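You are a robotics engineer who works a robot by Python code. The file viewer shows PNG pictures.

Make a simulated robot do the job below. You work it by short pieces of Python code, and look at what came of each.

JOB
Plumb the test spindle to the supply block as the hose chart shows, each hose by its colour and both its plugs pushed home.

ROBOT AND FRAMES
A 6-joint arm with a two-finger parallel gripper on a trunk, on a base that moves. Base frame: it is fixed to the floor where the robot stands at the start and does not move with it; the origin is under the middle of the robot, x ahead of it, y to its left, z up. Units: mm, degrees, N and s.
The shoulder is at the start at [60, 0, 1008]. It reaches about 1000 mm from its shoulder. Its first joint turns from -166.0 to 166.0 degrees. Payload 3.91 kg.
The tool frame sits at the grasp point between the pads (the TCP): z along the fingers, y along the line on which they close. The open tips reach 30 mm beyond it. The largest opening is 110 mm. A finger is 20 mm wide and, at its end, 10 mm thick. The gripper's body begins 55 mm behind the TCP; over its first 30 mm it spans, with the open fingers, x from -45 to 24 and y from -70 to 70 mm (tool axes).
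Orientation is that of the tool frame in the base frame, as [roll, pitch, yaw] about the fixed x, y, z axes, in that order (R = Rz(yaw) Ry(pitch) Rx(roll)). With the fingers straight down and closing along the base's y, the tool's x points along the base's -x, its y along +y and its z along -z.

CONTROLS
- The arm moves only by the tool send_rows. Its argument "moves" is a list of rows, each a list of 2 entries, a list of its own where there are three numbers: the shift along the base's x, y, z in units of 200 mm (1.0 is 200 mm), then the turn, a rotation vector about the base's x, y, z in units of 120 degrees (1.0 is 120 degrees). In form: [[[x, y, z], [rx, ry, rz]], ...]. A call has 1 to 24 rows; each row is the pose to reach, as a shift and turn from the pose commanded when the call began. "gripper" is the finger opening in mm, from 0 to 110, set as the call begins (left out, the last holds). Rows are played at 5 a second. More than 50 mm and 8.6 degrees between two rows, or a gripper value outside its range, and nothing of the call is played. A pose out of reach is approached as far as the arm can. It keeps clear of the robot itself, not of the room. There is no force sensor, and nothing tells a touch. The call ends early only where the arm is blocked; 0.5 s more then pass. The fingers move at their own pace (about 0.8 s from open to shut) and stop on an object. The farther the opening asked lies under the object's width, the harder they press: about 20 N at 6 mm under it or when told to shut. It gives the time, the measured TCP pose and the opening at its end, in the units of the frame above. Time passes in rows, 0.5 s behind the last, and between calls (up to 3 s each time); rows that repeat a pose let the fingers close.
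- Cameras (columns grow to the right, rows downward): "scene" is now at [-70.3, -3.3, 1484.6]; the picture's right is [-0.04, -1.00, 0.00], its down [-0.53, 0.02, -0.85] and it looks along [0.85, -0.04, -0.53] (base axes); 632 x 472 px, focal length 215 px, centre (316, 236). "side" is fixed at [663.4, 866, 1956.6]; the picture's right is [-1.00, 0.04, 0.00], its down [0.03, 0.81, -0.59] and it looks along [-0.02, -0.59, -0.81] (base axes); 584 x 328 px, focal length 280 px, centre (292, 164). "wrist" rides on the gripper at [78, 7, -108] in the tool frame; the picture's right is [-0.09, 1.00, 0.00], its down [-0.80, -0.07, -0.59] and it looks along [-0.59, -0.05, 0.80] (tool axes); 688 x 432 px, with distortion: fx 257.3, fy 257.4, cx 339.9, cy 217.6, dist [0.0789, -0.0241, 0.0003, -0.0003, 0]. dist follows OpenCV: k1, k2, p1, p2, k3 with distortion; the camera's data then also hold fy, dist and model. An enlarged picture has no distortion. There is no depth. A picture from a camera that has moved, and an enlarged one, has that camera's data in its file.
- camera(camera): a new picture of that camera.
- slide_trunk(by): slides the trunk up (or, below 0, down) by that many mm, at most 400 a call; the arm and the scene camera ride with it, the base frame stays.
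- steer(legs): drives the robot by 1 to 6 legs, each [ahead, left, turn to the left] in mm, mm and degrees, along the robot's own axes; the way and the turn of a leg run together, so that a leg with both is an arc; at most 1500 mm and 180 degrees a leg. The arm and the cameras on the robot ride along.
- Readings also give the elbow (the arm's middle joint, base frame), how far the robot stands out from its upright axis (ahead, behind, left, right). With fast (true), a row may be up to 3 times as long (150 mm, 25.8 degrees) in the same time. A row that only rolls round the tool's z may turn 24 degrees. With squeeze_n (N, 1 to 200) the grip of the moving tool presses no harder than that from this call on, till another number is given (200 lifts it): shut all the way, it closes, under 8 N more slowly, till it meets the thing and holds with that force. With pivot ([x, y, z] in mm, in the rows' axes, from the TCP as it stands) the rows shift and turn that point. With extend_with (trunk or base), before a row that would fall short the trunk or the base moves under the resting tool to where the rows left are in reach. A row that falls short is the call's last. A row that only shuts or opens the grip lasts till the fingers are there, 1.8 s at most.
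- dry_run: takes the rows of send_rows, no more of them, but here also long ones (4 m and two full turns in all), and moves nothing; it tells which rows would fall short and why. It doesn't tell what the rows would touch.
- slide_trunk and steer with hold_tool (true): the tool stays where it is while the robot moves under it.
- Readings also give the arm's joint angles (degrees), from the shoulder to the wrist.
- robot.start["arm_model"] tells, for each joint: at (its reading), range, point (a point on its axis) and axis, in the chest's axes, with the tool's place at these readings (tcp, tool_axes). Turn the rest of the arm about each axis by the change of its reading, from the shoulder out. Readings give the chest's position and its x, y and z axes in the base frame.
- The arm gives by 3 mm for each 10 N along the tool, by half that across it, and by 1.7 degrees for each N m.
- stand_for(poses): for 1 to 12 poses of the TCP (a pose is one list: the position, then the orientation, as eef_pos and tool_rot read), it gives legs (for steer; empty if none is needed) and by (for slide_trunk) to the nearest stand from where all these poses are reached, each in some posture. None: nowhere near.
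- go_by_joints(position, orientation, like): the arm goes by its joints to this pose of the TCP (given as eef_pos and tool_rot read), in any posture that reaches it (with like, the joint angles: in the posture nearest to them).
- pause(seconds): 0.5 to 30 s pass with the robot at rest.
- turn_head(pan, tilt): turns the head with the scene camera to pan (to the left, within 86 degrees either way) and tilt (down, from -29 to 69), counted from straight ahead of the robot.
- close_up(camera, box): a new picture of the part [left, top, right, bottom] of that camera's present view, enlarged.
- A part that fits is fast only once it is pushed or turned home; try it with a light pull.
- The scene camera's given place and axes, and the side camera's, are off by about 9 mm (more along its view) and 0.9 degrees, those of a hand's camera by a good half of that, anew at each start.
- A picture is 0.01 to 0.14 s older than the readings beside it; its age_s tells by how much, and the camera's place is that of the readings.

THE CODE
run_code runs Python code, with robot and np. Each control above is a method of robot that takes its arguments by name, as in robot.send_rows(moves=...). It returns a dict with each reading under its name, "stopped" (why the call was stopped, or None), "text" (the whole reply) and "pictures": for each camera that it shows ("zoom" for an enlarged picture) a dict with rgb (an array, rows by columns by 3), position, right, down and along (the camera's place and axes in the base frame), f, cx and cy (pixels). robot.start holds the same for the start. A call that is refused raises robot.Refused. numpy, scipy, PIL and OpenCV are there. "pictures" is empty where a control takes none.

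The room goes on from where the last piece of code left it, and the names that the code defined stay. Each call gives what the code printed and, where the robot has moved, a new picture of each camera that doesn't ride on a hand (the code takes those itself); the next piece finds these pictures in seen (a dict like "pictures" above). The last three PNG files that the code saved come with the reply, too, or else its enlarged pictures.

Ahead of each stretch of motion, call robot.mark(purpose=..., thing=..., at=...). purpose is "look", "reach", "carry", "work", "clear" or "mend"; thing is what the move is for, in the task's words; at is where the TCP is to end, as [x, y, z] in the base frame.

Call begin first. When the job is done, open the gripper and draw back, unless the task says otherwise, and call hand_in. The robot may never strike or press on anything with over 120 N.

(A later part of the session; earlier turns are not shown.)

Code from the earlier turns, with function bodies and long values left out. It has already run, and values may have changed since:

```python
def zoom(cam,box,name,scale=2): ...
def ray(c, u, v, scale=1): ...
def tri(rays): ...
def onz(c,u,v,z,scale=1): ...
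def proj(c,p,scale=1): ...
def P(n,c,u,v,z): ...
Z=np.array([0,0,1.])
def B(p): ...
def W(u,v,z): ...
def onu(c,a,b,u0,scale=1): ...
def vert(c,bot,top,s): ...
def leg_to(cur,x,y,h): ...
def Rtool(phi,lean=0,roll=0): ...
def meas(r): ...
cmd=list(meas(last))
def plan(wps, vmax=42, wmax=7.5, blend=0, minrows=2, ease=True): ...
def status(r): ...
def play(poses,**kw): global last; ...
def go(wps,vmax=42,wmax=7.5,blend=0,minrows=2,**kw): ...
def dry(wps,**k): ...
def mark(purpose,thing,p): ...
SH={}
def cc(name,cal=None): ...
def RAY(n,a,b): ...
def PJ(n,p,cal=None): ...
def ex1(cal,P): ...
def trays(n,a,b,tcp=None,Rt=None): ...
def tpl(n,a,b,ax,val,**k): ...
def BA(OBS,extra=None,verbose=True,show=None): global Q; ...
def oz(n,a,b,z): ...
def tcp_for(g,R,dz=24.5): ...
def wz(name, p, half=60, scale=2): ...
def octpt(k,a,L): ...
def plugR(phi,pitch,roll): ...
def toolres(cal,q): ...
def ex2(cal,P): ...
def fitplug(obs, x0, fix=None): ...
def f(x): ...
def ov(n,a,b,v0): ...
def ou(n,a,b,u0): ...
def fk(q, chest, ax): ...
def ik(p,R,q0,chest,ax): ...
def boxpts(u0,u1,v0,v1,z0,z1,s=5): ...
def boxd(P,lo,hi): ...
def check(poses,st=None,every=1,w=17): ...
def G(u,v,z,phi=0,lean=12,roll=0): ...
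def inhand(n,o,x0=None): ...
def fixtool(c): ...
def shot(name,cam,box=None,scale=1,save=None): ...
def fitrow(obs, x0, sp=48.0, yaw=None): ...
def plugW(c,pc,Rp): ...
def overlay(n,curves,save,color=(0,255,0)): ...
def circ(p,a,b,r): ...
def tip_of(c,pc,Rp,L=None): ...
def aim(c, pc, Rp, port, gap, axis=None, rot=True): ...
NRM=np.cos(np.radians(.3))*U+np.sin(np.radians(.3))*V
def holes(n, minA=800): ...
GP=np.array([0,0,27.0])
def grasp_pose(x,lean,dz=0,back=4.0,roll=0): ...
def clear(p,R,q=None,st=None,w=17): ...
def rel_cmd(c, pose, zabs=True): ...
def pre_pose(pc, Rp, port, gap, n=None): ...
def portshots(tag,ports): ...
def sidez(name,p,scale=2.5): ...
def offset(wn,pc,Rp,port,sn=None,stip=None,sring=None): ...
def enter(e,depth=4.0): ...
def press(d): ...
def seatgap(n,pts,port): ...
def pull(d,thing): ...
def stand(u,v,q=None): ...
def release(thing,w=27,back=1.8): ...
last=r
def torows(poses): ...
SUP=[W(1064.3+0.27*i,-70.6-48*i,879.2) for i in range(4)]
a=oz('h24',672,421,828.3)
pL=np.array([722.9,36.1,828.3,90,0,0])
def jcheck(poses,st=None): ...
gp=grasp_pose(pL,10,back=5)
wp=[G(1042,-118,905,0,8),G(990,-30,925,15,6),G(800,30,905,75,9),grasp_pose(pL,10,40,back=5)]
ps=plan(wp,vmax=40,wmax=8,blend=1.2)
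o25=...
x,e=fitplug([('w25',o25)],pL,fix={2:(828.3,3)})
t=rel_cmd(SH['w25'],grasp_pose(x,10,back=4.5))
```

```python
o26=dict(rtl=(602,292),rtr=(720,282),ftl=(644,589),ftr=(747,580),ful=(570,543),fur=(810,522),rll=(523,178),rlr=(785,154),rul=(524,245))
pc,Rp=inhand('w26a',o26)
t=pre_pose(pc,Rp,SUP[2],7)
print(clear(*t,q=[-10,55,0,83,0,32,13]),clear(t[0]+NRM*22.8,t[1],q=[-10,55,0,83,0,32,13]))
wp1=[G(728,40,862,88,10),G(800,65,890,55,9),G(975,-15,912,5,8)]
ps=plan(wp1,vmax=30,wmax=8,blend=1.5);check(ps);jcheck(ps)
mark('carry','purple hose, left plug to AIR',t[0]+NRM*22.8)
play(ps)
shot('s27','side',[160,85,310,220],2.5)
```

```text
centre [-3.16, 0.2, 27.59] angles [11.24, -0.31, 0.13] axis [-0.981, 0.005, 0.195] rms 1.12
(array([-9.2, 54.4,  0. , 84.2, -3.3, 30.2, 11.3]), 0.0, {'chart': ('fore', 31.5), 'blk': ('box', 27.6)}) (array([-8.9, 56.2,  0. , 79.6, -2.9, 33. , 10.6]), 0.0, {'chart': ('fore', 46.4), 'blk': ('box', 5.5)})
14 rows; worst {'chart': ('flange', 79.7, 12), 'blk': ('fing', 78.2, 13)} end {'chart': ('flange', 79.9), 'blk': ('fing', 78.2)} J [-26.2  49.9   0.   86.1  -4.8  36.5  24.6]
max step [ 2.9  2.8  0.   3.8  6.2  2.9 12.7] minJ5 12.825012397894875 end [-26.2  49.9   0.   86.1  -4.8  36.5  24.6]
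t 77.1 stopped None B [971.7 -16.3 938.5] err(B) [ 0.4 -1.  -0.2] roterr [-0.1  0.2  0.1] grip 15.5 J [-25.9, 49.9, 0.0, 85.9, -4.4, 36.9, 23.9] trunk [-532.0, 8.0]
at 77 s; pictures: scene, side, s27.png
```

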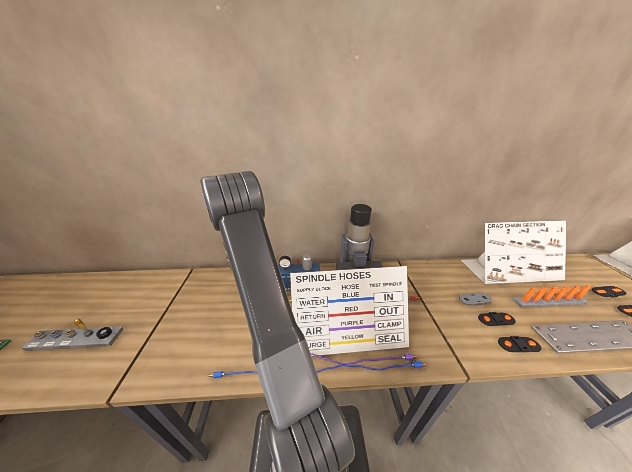

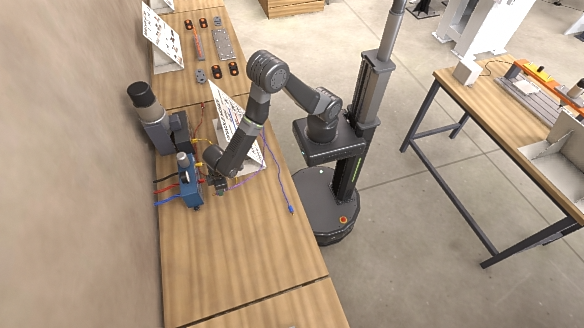

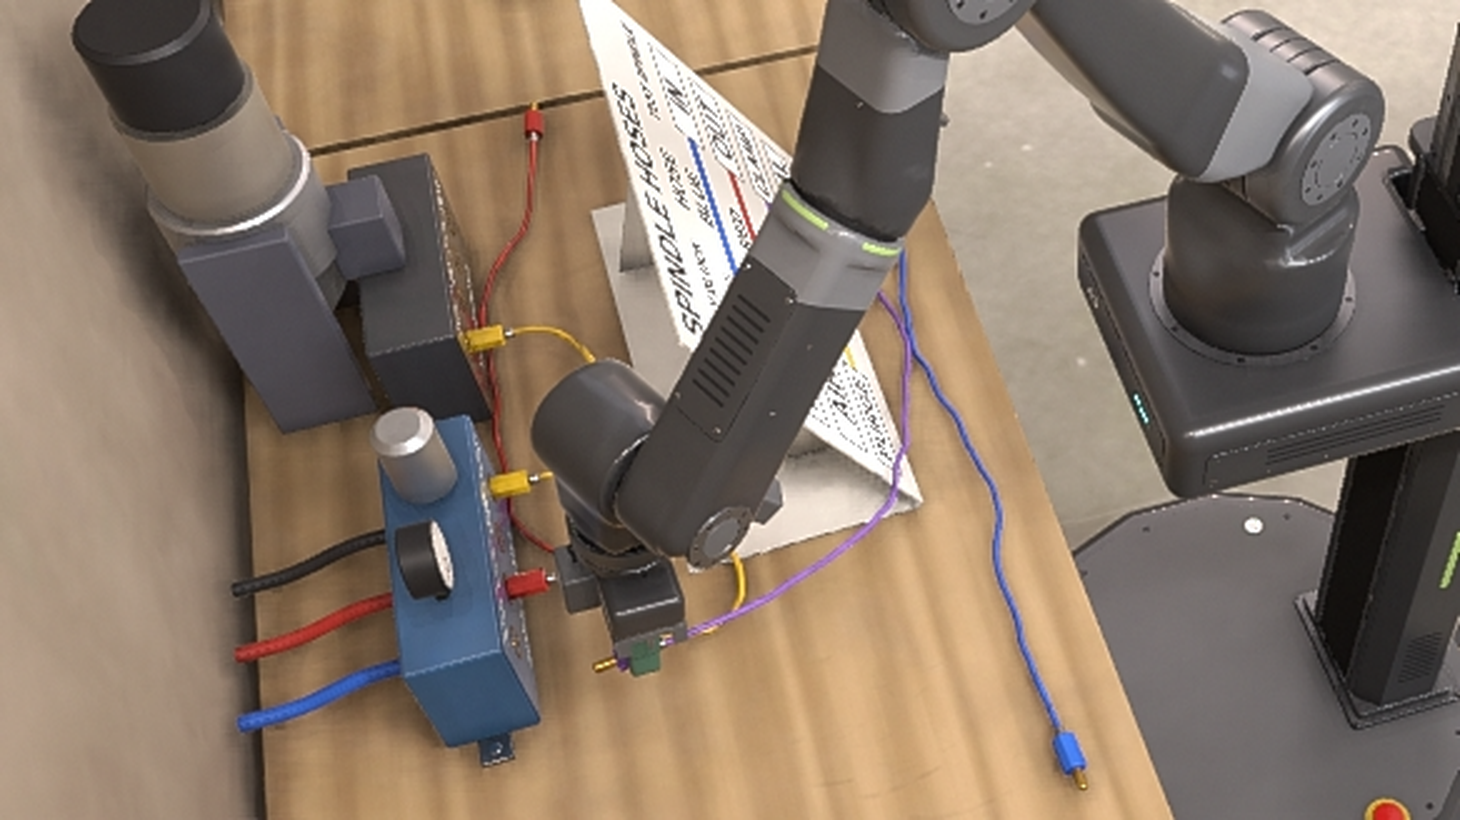

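```python
ps=plan([G(1018,-100,912,0,8),G(1022,-164,905,0,9),t],vmax=25,wmax=6,blend=0.6);check(ps)
play(ps)
obs=portshots('w28',SUP);print(obs)
shot('w28a','wrist',[275,155,419,245],2)
sidez('s28',SUP[2])
```

```text
10 rows; worst {'chart': ('cam', 19.2, 5), 'blk': ('box', 27.4, 8)} end {'chart': ('fore', 31.8), 'blk': ('box', 27.6)} J [-9.1 54.3  0.  84.3 -3.3 30.1 11.1]
t 79.4 stopped None B [1020.  -167.8  906.1] err(B) [ 0.7 -0.5  0.5] roterr [-0.1  0.   0.3] grip 15.5 J [-9.0, 54.4, 0.0, 84.2, -3.3, 30.3, 10.7] trunk [-532.0, 8.0]
[('w28p0', 0, 709.1475219726562, 437.59059448242186)]
at 79 s; pictures: scene, side, full.png, w28a.png, s28.png
```

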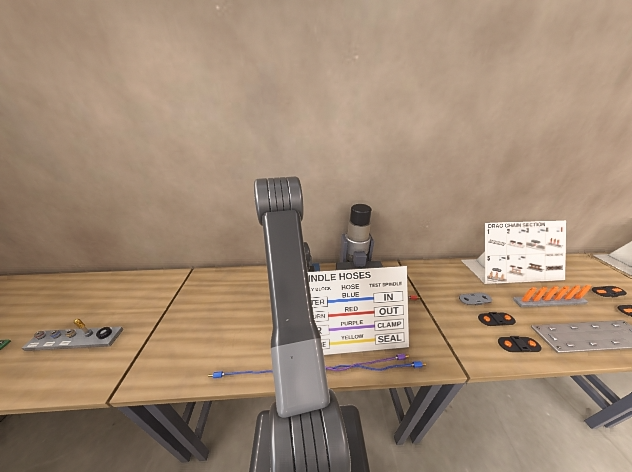

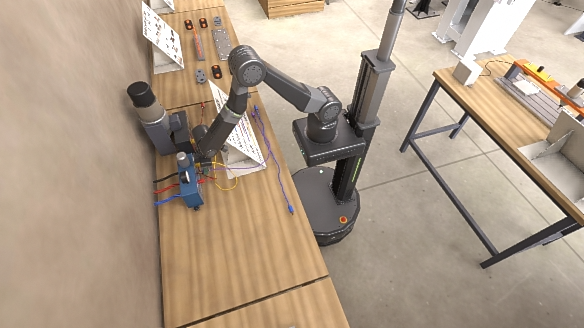

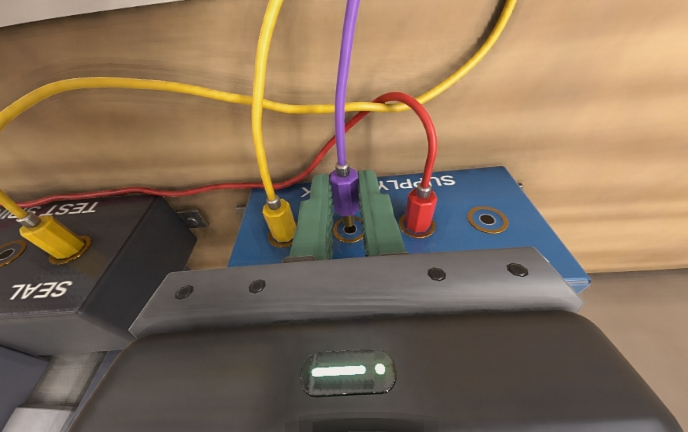

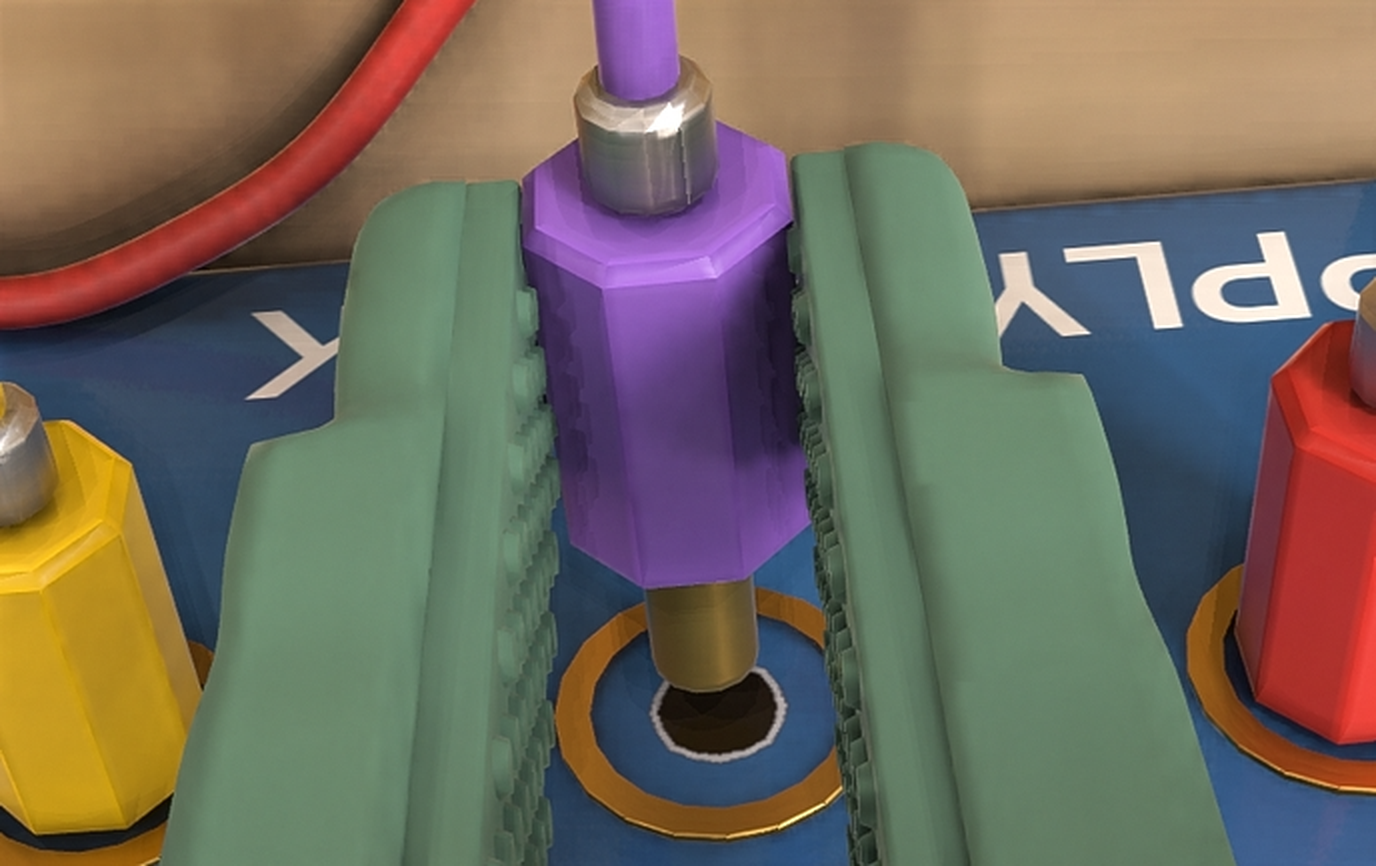

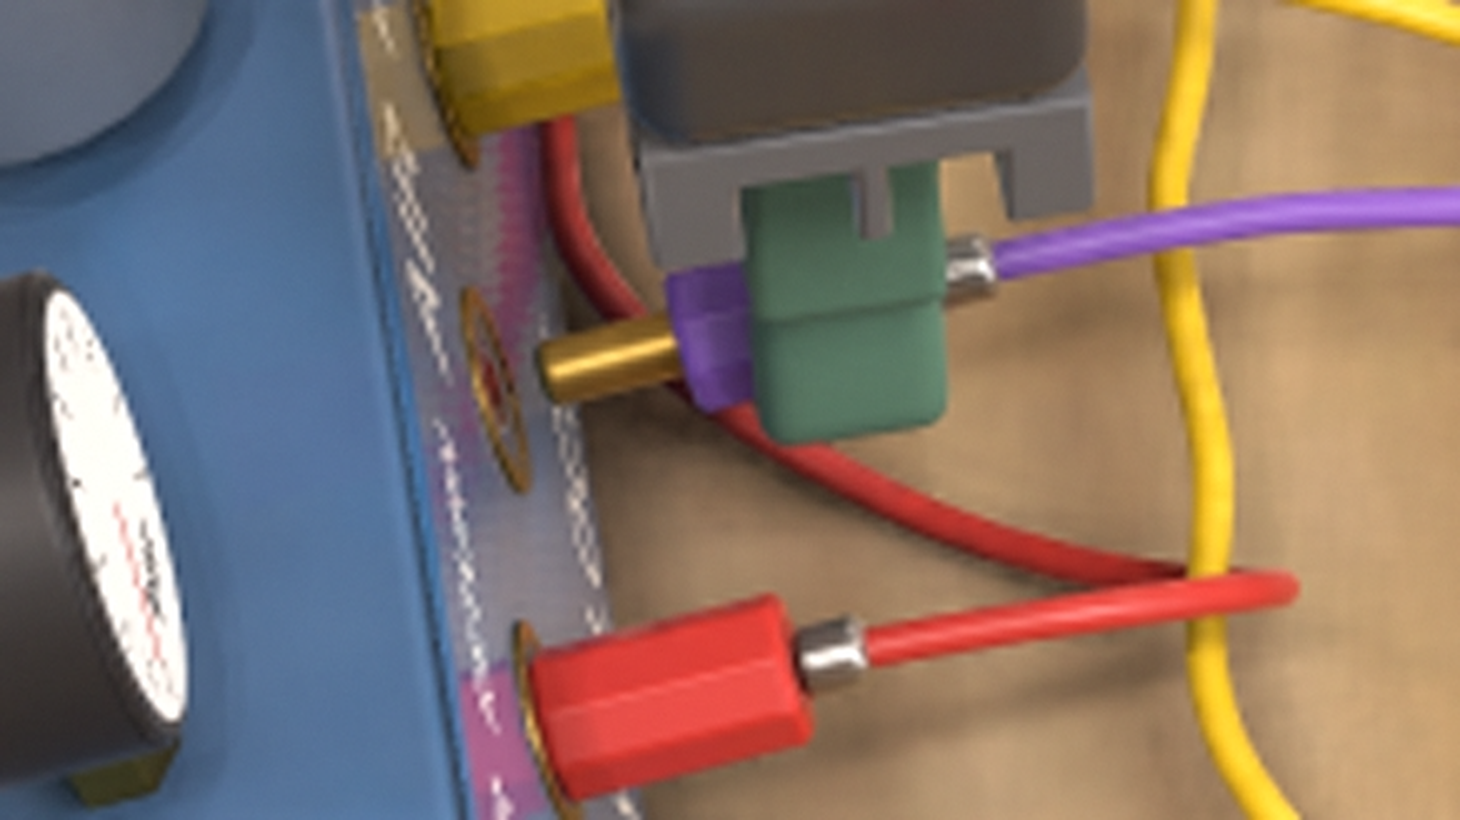

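```python
rw=fitrow(obs+[('w28a',2,719,711)],B(SUP[0]),yaw=(0.3,5))
o28=dict(rtl=(602,289),rtr=(720,279),ftl=(644,589),ftr=(747,579),ful=(571,543),fur=(810,521),rll=(523,177),rlr=(785,153),rul=(524,243))
pc,Rp=inhand('w28a',o28)
e0,e1=offset('w28a',pc,Rp,rw[2],'s28',(545,377),(495,390))
tip,ax=tip_of(SH['w28a'],pc,Rp)
print('tip px',PJ('w28a',tip-ax*0.7),'bottom',PJ('w28a',tip-ax*0.9+Z*3.7))
```

```text
row [1064.93, -69.82, 878.68, 0.3, 0.0] [-0. -0.  0.  0.  0. -0.]
centre [-3.27, 0.2, 27.87] angles [10.77, -0.35, 0.2] axis [-0.982, 0.006, 0.187] rms 1.15
wrist only: tip-port [-6.21, -0.66, 0.01] axis [1.0, 0.019, 0.008]
side: depth shift 0.12 res [-2.9 -3.1] tip-port [-6.12, -0.66, -0.06]
tip px [705.4 652.4] bottom [707.7 688.8]
at 79 s; pictures: none, as the robot has not moved
```

```python
mark('work','purple hose, left plug into AIR',cmd[0]+NRM*23)
enter((e0+e1)/2)
shot('w29a','wrist',[290,178,405,250],1)
sidez('s29',SUP[2],1.5)
```

```text
t 80.7 stopped None B [1029.3 -167.4  906.2] err(B) [-0.1 -0.9  0.5] roterr [-0.1  0.1  0.3] grip 15.5 J [-8.9, 55.1, 0.0, 82.2, -3.1, 31.7, 10.5] trunk [-532.0, 8.0]
at 81 s; pictures: scene, side, w29a.png, s29.png
```

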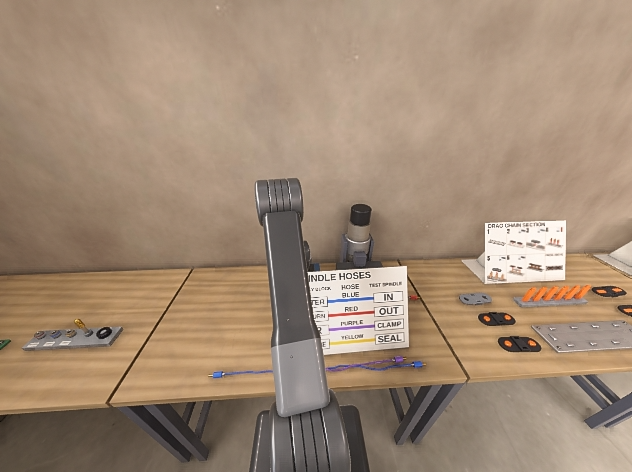

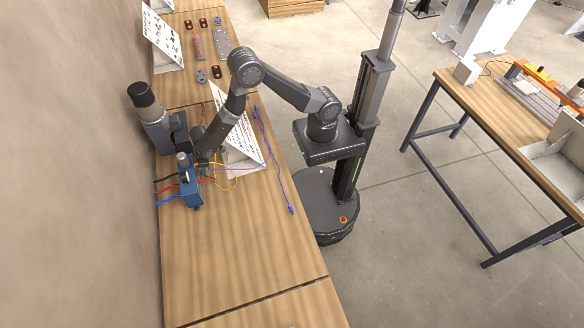

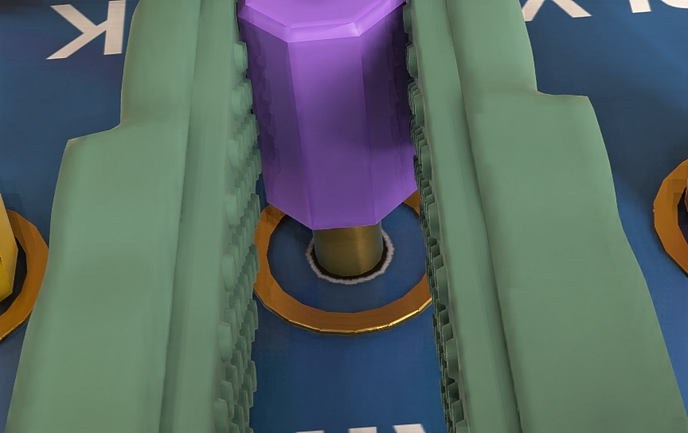

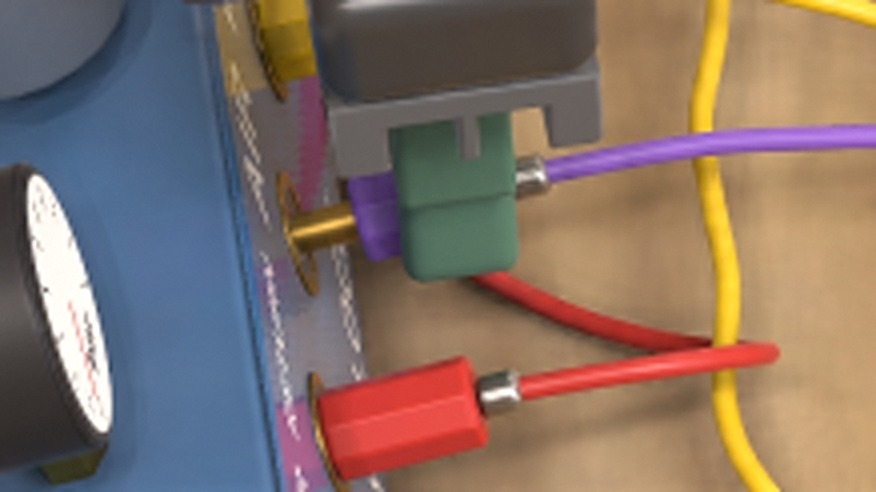

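```python
press(15.6)
shot('w30a','wrist',[290,178,405,250],1)
shot('s30','side',[175,140,225,180],1.5)
print(B(SH['w30a']['tcp']-cmd[0]))
```

```text
t 82.0 stopped None B [1041.5 -167.3  906.4] err(B) [-3.5 -0.9  0.7] roterr [-0.1  0.5  0.3] grip 15.5 J [-8.7, 56.3, 0.0, 79.2, -2.7, 34.0, 10.0] trunk [-532.0, 8.0]
[-3.1 -0.9 -0.2]
at 82 s; pictures: scene, side, w30a.png, s30.png
```

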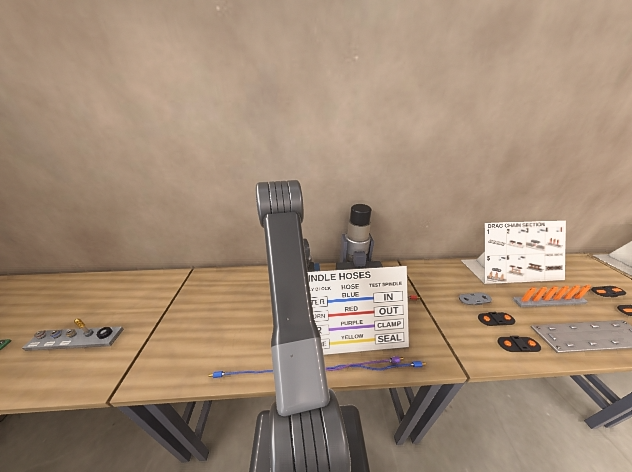

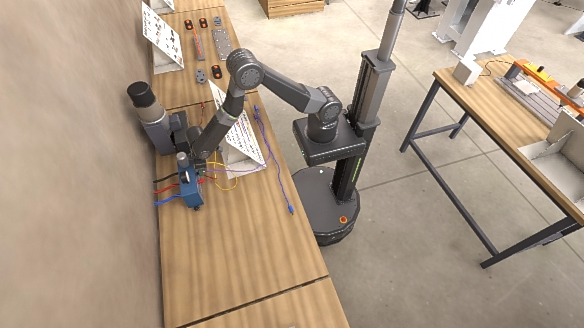

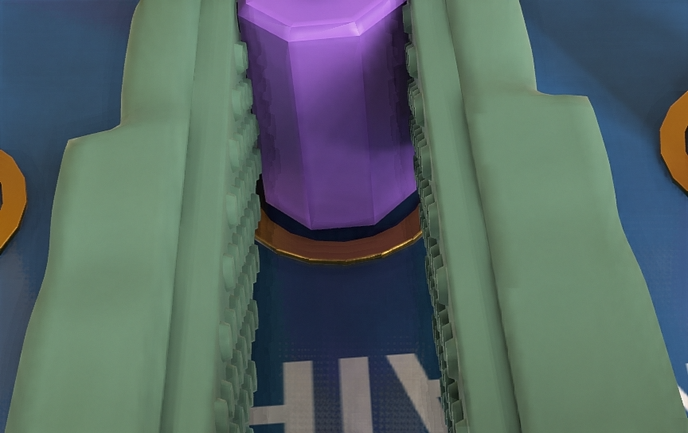

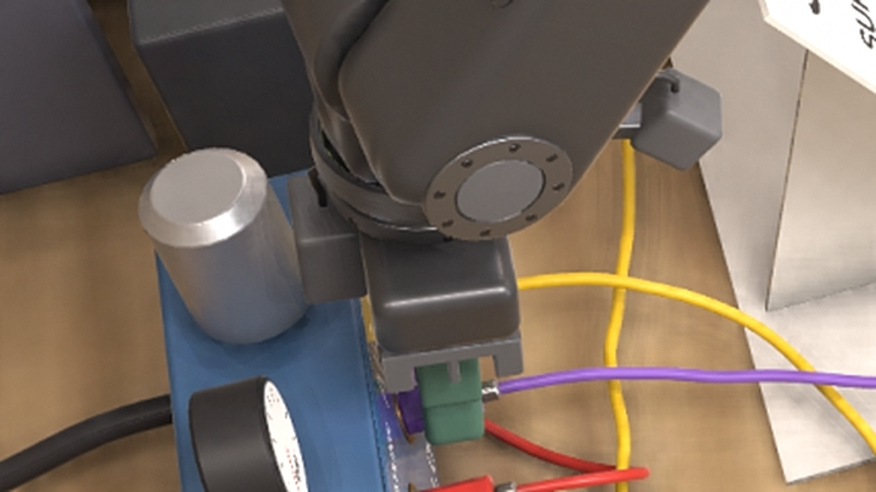

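```python
pull(5.4,'purple hose, left plug')
shot('w31a','wrist',[290,178,405,250],1)
print(B(SH['w31a']['tcp']-cmd[0]))
shot('s31','side',[205,90,305,185],2.5)
shot('h31','scene',[320,325,440,395],2)
```

```text
t 82.8 stopped None B [1041.3 -167.3  906.1] err(B) [ 1.6 -0.9  0.4] roterr [-0.1  0.   0.2] grip 15.5 J [-8.8, 56.0, 0.0, 79.9, -3.0, 33.0, 10.3] trunk [-532.0, 8.0]
[ 0.4 -0.5  0.7]
at 83 s; pictures: scene, side, w31a.png, s31.png, h31.png
```

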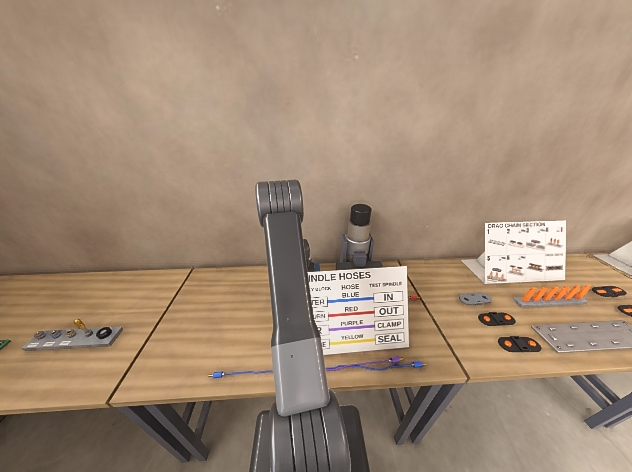

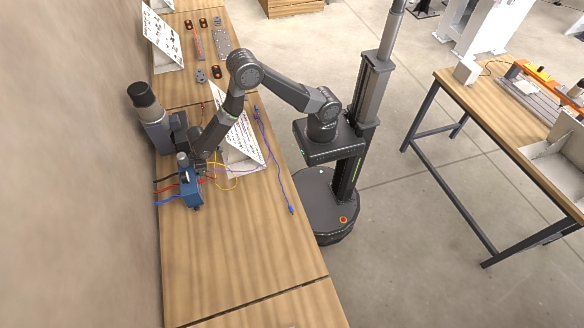

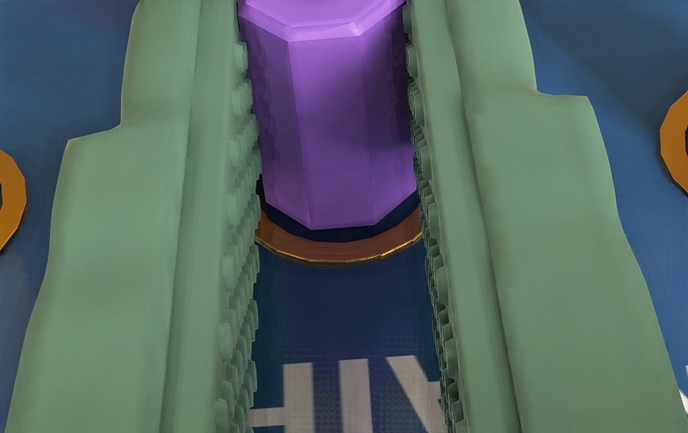

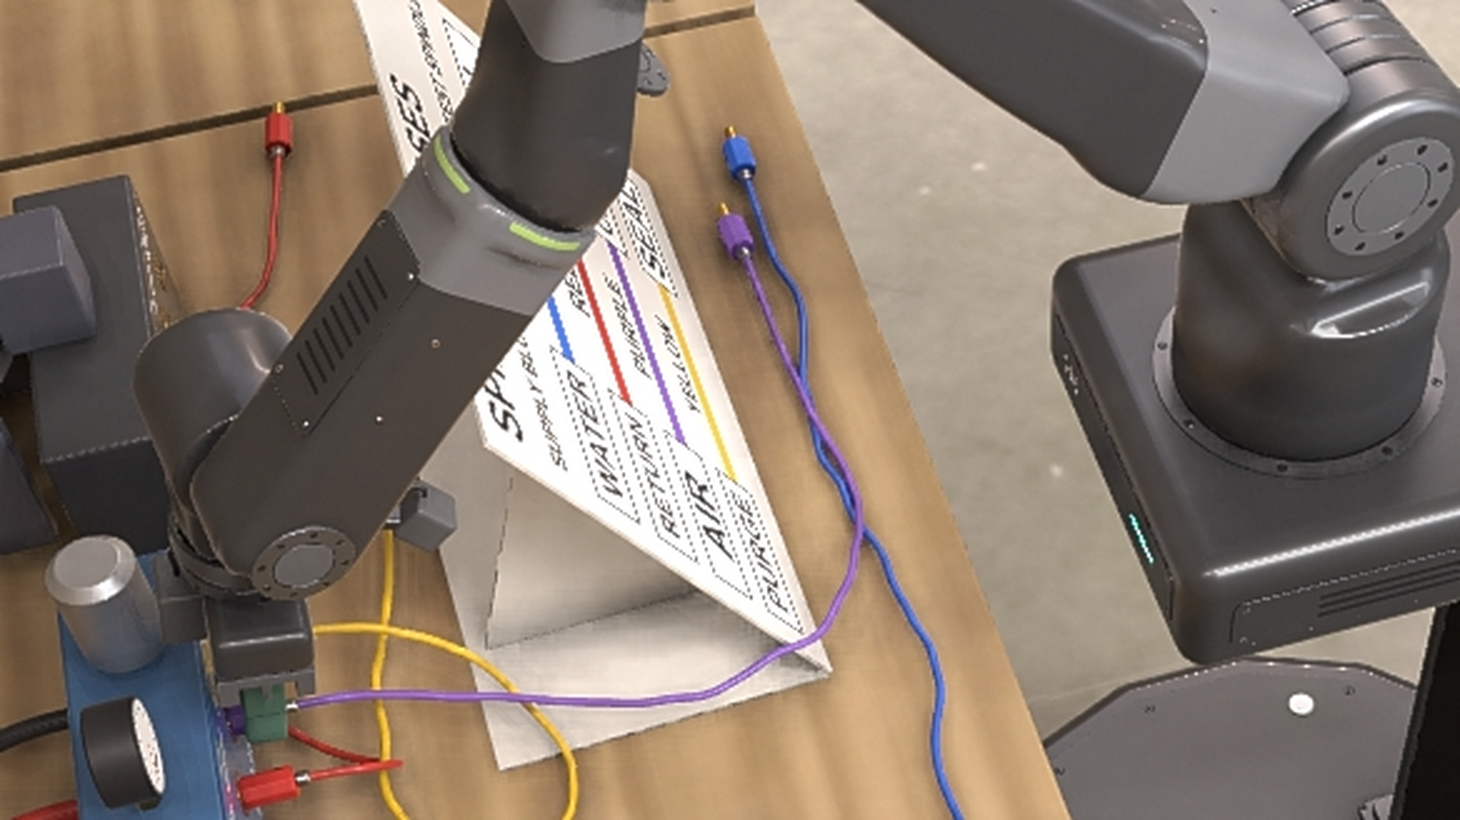

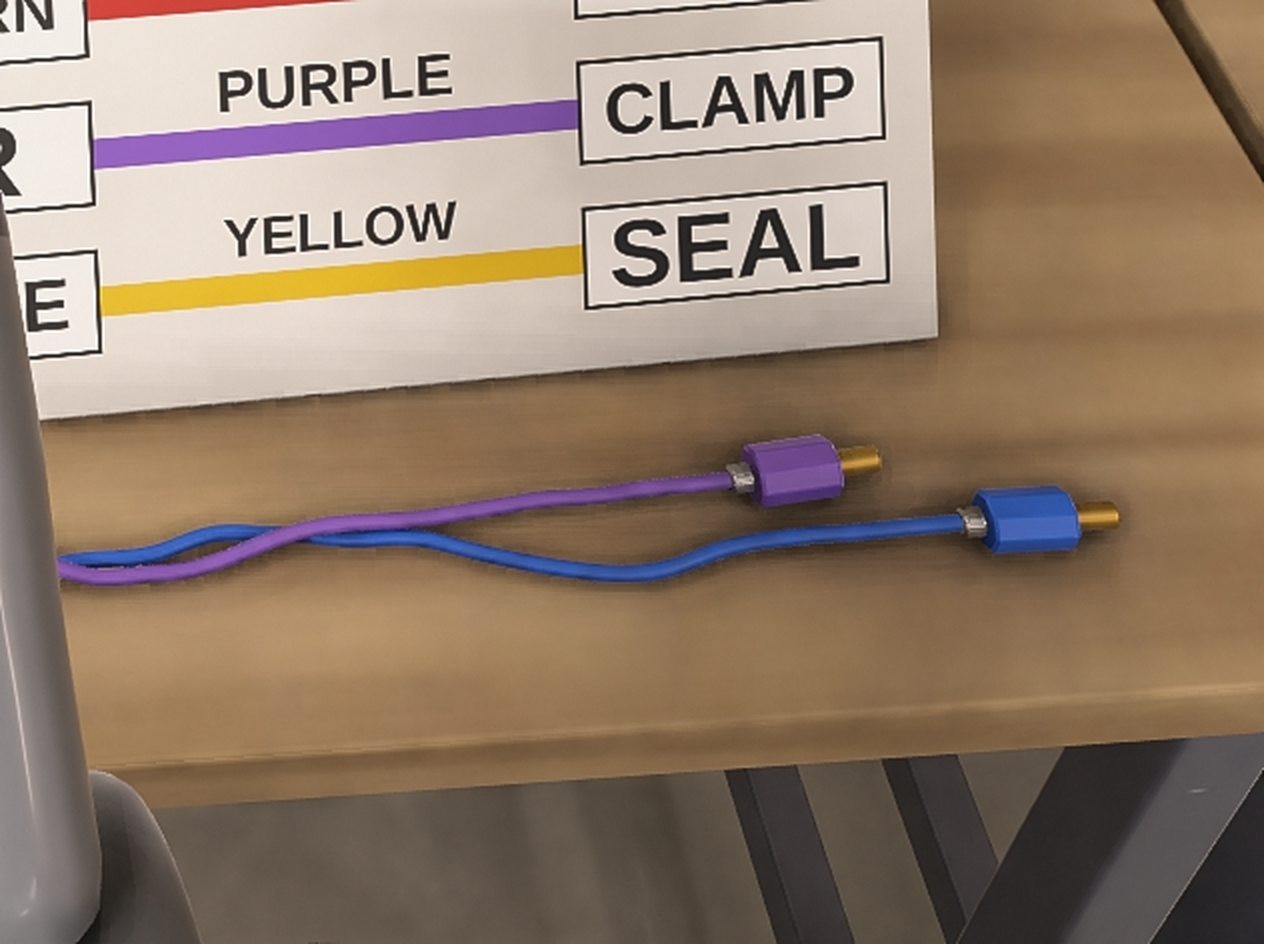

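```python
a=oz('h31',793,470,828.3);b=oz('h31',880,459,828.3);c_=oz('h31',728,479,828.3)
ph=np.degrees(np.arctan2(*(B(b-c_)[[1,0]])));print(B(a),ph,B(oz('s31',736,236,828.3)),'blue R',B(oz('h31',1028,519,828.3)))
pR=np.array([*B(a),ph,0,0])
gp=grasp_pose(pR,3)
print(clear(*gp,q=[40,53,0,110,-10,15,60],w=24))
wp=[G(1040,-167,905,0,9),G(1022,-180,990,-25,2),G(975,-235,1135,-50,0),G(800,-400,1130,-78,2),G(722,-468,960,ph,3),grasp_pose(pR,3,40)]
ps=plan(wp,vmax=46,wmax=8,blend=1.2);check(ps,w=25);jcheck(ps+[gp])
```

```text
[ 716.4 -491.6  828.3] -86.10497472072532 [ 715.1 -492.7  828.3] blue R [ 696.8 -562.6  828.3]
(array([ 38.2,  53. ,   0. , 108.8,  -7.8,  16.2,  55. ]), 0.0, {'chart': ('fing', 18.7), 'blk': ('rail', 291.6)})
21 rows; worst {'chart': ('cam', 15.6, 2), 'blk': ('box', 8.3, 0)} end {'chart': ('fing', 35.3), 'blk': ('rail', 292.3)} J [ 38.2  46.9   0.  109.1  -5.8  21.9  52.9]
max step [5.  6.3 0.  4.5 2.  7.3 6.8] minJ5 16.158293180144916 end [ 38.2  53.    0.  108.8  -7.8  16.2  55. ]
at 83 s; pictures: none, as the robot has not moved
```

```python
release('purple hose, left plug',w=24,back=1.4)
mark('reach','purple hose, right plug',gp[0])
go(wp,vmax=44,wmax=8,blend=1.1)
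wz('w32',W(*pR[:3]),50)
```

```text
t 83.7 stopped None B [1042.5 -166.6  905.2] err(B) [ 1.5 -0.1 -0.5] roterr [-0.2 -0.1  0.2] grip 23.8 J [-8.8, 56.1, 0.0, 79.8, -3.1, 32.9, 10.4] trunk [-532.0, 8.0]
t 89.2 stopped None B [ 716.  -486.5  895.8] err(B) [-0.1 -0.3  0.5] roterr [ 0.3 -0.2  0. ] grip 23.8 J [38.1, 47.0, 0.0, 108.5, -5.1, 22.6, 52.4] trunk [-532.0, 8.0]
at 89 s; pictures: scene, side, tmp.png, w32.png
```

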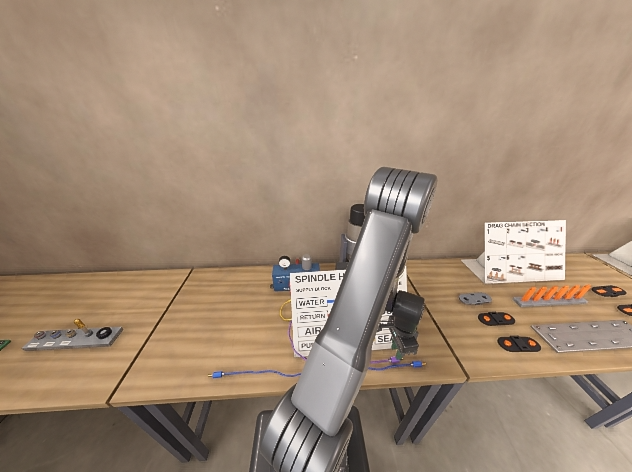

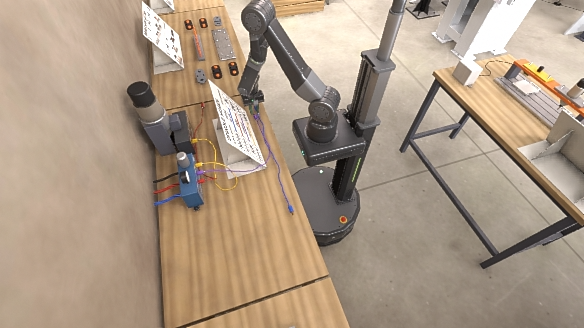

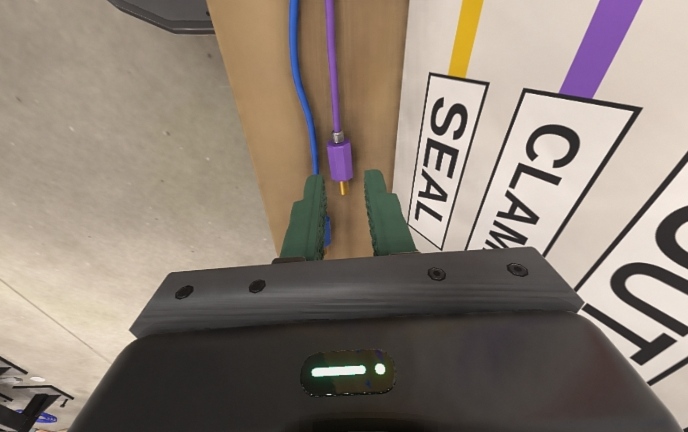

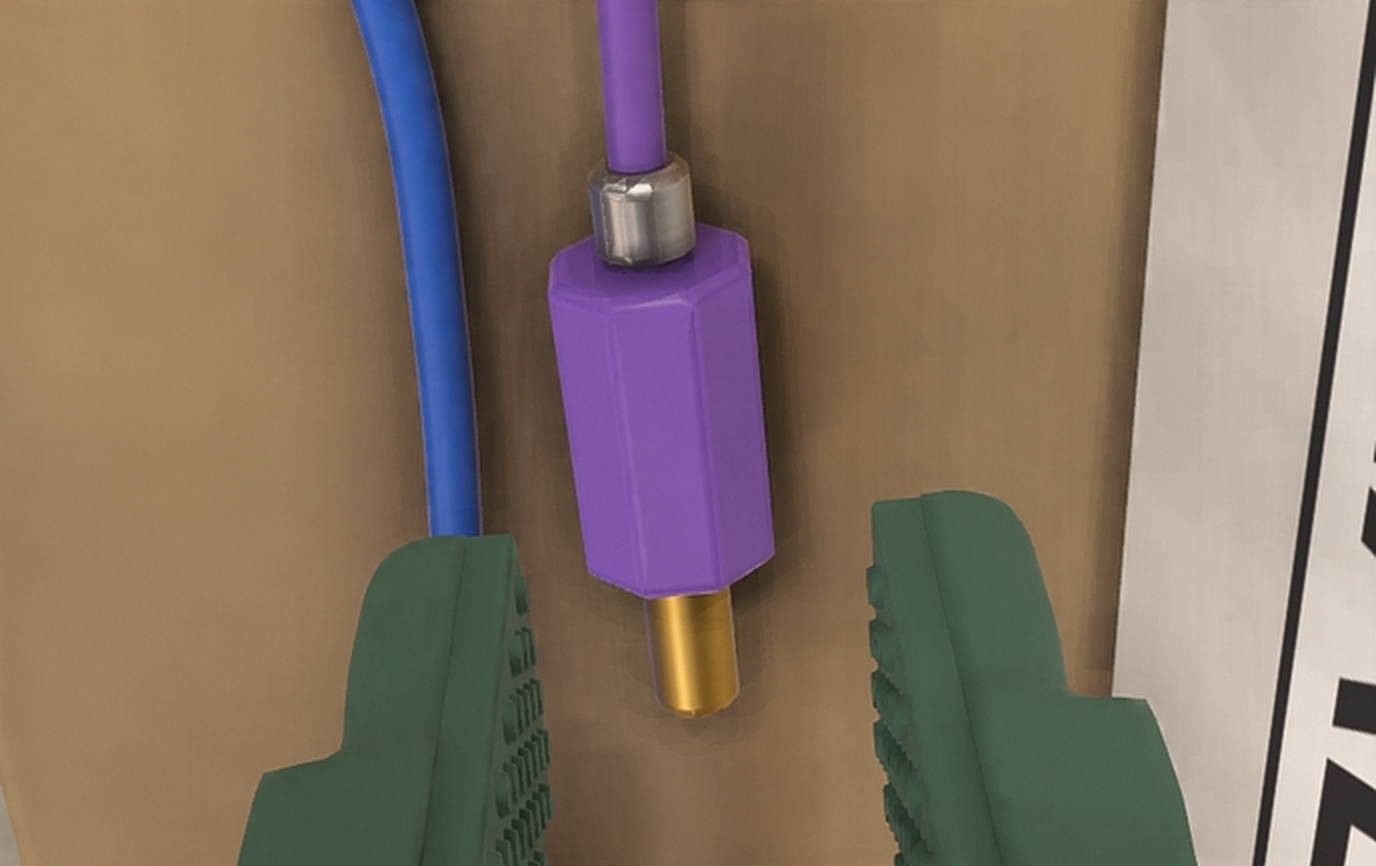

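```python
o32=dict(rtl=(611,316),rtr=(693,309),ftl=(645,597),ftr=(722,589),rul=(550,294),rur=(751,274),ful=(588,573),fur=(774,554),rll=(551,262),rlr=(747,241))
x,e=fitplug([('w32',o32)],pR);print(x,e,B(SH['w32']['tcp']-cmd[0]))
x,e=fitplug([('w32',o32)],pR,fix={2:(828.3+(SH['w32']['tcp']-cmd[0])[2],3)});print(x,e)
x[2]=828.3-0.4
t=rel_cmd(SH['w32'],grasp_pose(x,3,back=4));print(B(t[0]))
mark('reach','purple hose, right plug',t[0])
go([t],vmax=16)
play([tuple(cmd)]*2,gripper=0)
shot('w33a','wrist',[275,155,419,245],2)
```

```text
[ 714.4 -490.4  827.6  -85.7   -0.9   -0.7] 0.985915971165177 [ 0.3 -1.5  0.2]
[ 714.4 -490.1  828.1  -85.7   -1.1   -0.7] 1.0255945141999907
[ 713.6 -483.2  854.9]
t 90.6 stopped None B [ 714.7 -483.   855.2] err(B) [1.  0.2 0.3] roterr [-0.1  0.1  0.1] grip 23.7 J [37.8, 53.0, 0.0, 109.3, -8.7, 15.7, 55.8] trunk [-532.0, 8.0]
t 91.6 stopped None B [ 714.9 -483.   855.4] err(B) [1.3 0.2 0.5] roterr [0.1 0.3 0.1] grip 15.7 J [37.8, 53.0, 0.0, 109.3, -8.7, 15.9, 55.9] trunk [-532.0, 8.0]
at 92 s; pictures: scene, side, w33a.png
```

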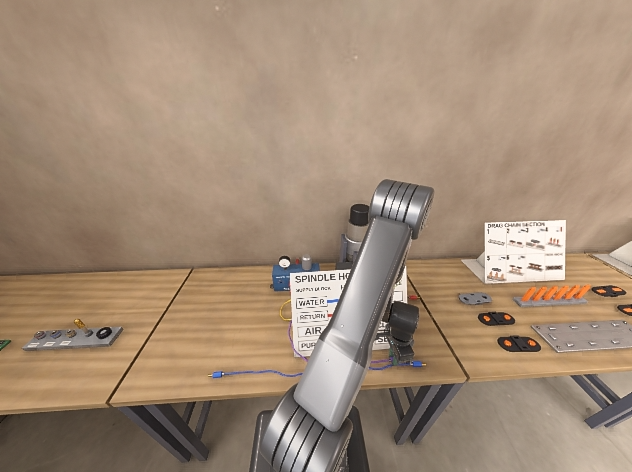

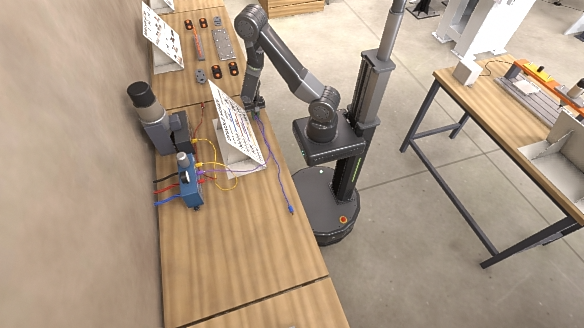

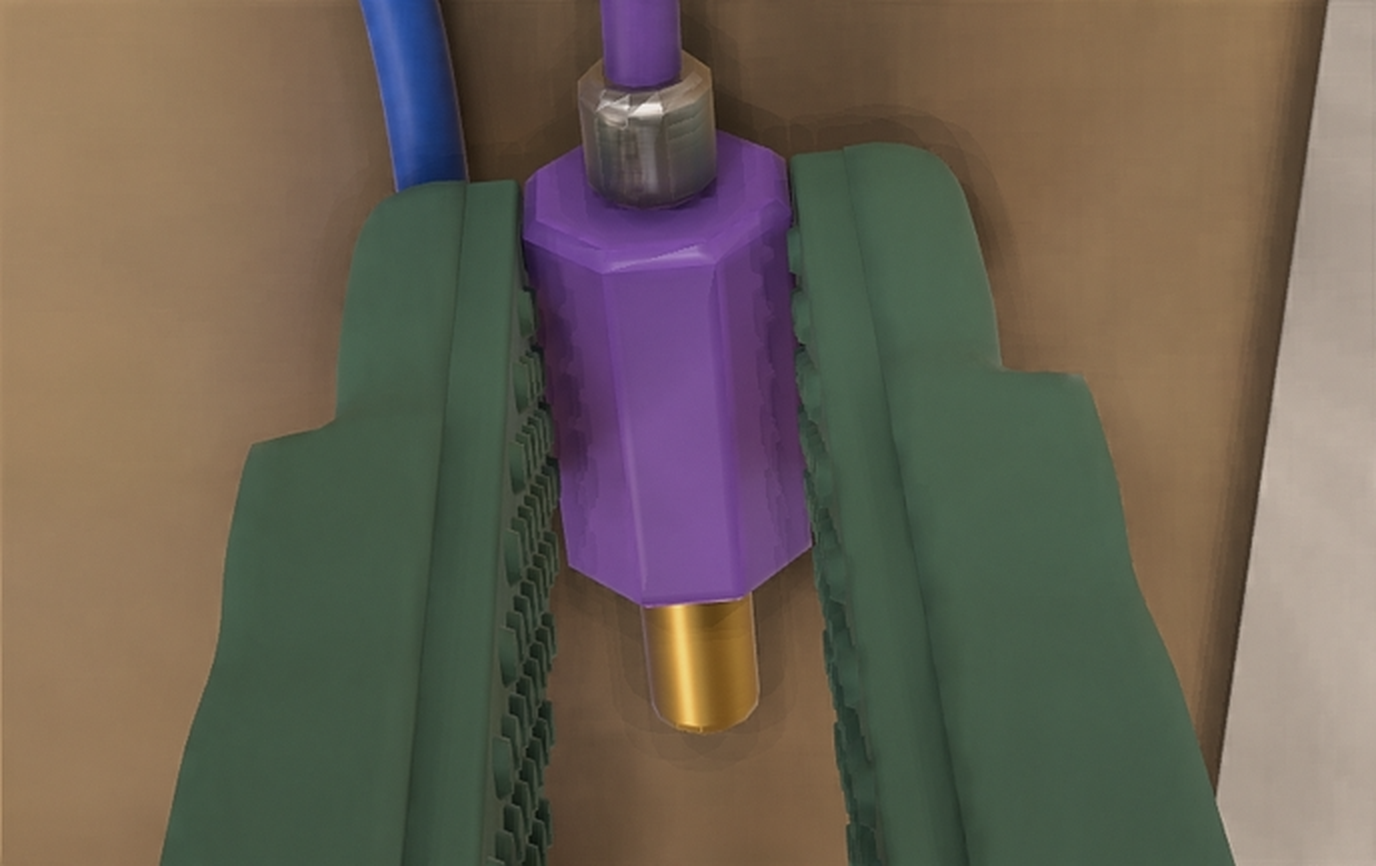

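```python
o33=dict(rtl=(600,274),rtr=(717,265),ftl=(644,606),ftr=(747,597),ful=(569,567),fur=(812,544),rll=(526,180),rlr=(786,157),rul=(524,238))
pc,Rp=inhand('w33a',o33)
SPN=[W(1065.0+0.23*i,-370.0-48*i,879.0) for i in range(4)]
t=pre_pose(pc,Rp,SPN[2],7)
wp1=[G(716,-470,885,-86,3),G(740,-340,1070,-80,3),G(815,-110,1125,-62,3),G(905,-40,1115,-45,3)]
ps=plan(wp1,vmax=36,wmax=8,blend=1.8);check(ps);jcheck(ps)
print(max(np.linalg.norm(p+R@GP-W(760,-135,850)) for p,R in ps))
mark('carry','purple hose, right plug to CLAMP',t[0]+NRM*22.8)
play(ps)
shot('s34','side',[160,75,310,220],2.5)
shot('h34','scene',[220,220,420,390],1.5)
```

```text
centre [-3.8, 0.19, 27.19] angles [4.24, -0.29, -0.09] axis [-0.997, 0.005, 0.074] rms 1.13
21 rows; worst {'chart': ('fing', 25.1, 0), 'blk': ('fing', 199.5, 20)} end {'chart': ('fing', 77.1), 'blk': ('fing', 199.5)} J [-27.4  26.8   0.   84.9  -3.2  67.3  73.3]
max step [5.8 5.1 0.  4.7 1.1 5.  3.9] minJ5 16.561846493541896 end [-27.4  26.8   0.   84.9  -3.2  67.3  73.3]
350.80718244780707
t 97.0 stopped None B [ 905.   -40.8 1142.5] err(B) [ 1.  -1.8  0.5] roterr [0.1 0.2 0.3] grip 15.7 J [-26.8, 26.8, 0.0, 84.8, -2.7, 67.5, 72.2] trunk [-532.0, 8.0]
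at 97 s; pictures: scene, side, s34.png, h34.png
```

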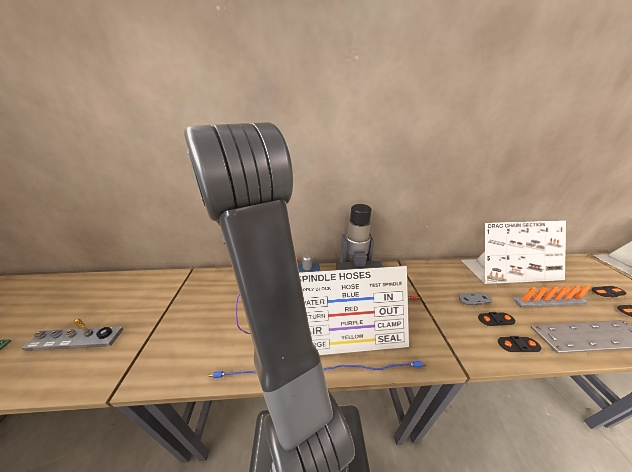

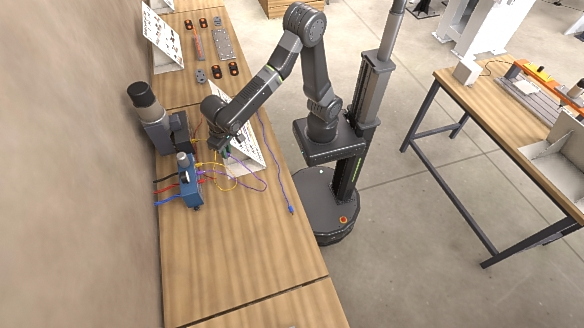

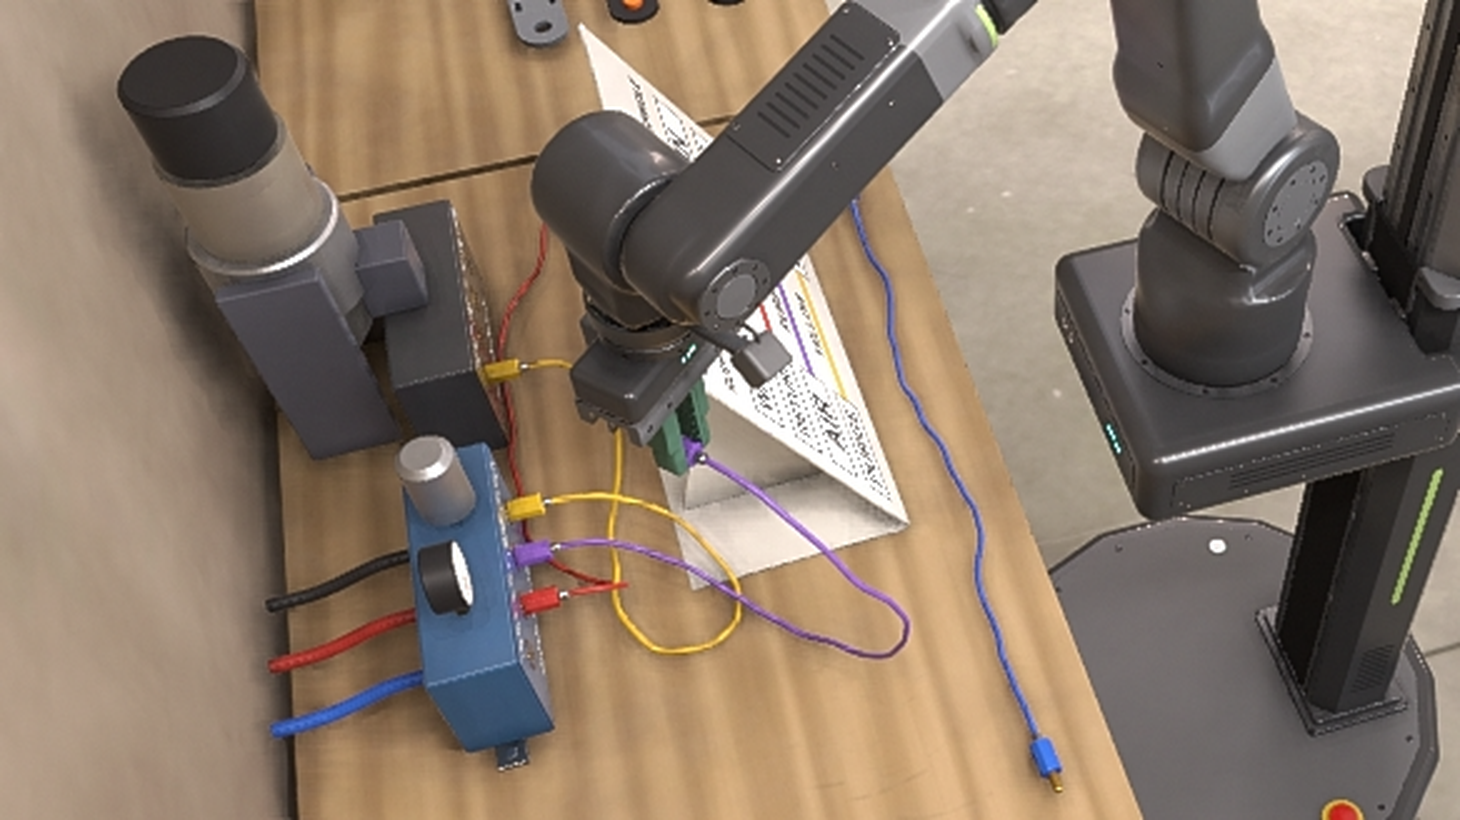

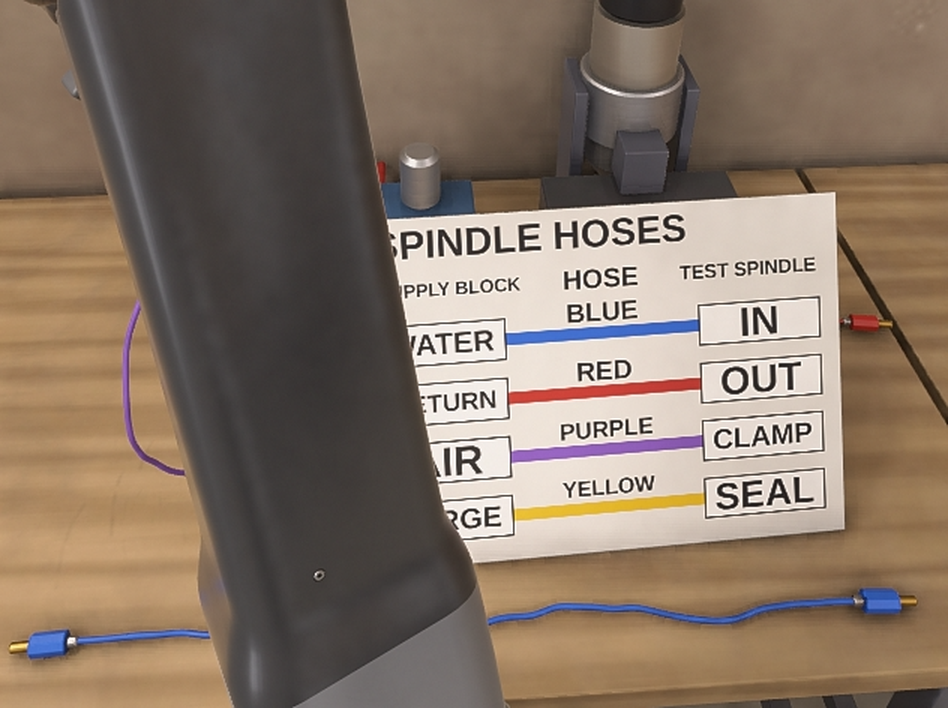

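```python
wp=[G(1015,-65,1050,-42,3),G(1022,-270,975,-38,3),G(1025,-445,922,-12,3),G(1025,-465,897,0,4),t]
ps=plan(wp,vmax=33,wmax=8,blend=0.9);check(ps);jcheck(ps)
print(clear(t[0]+NRM*22.8,t[1]))
```

```text
21 rows; worst {'chart': ('cam', 11.8, 15), 'blk': ('fing', 26.6, 15)} end {'chart': ('cam', 24.1), 'blk': ('fing', 31.2)} J [ 20.8  62.2   0.   63.    2.   50.8 -22.6]
max step [3.1 3.8 0.  3.6 0.7 1.8 8.3] minJ5 50.78311381567567 end [ 20.8  62.2   0.   63.    2.   50.8 -22.6]
(array([ 20. ,  64.3,   0. ,  58.2,   1.9,  53.5, -21.7]), 0.0, {'chart': ('cam', 45.2), 'blk': ('fing', 8.4)})
at 97 s; pictures: none, as the robot has not moved
```

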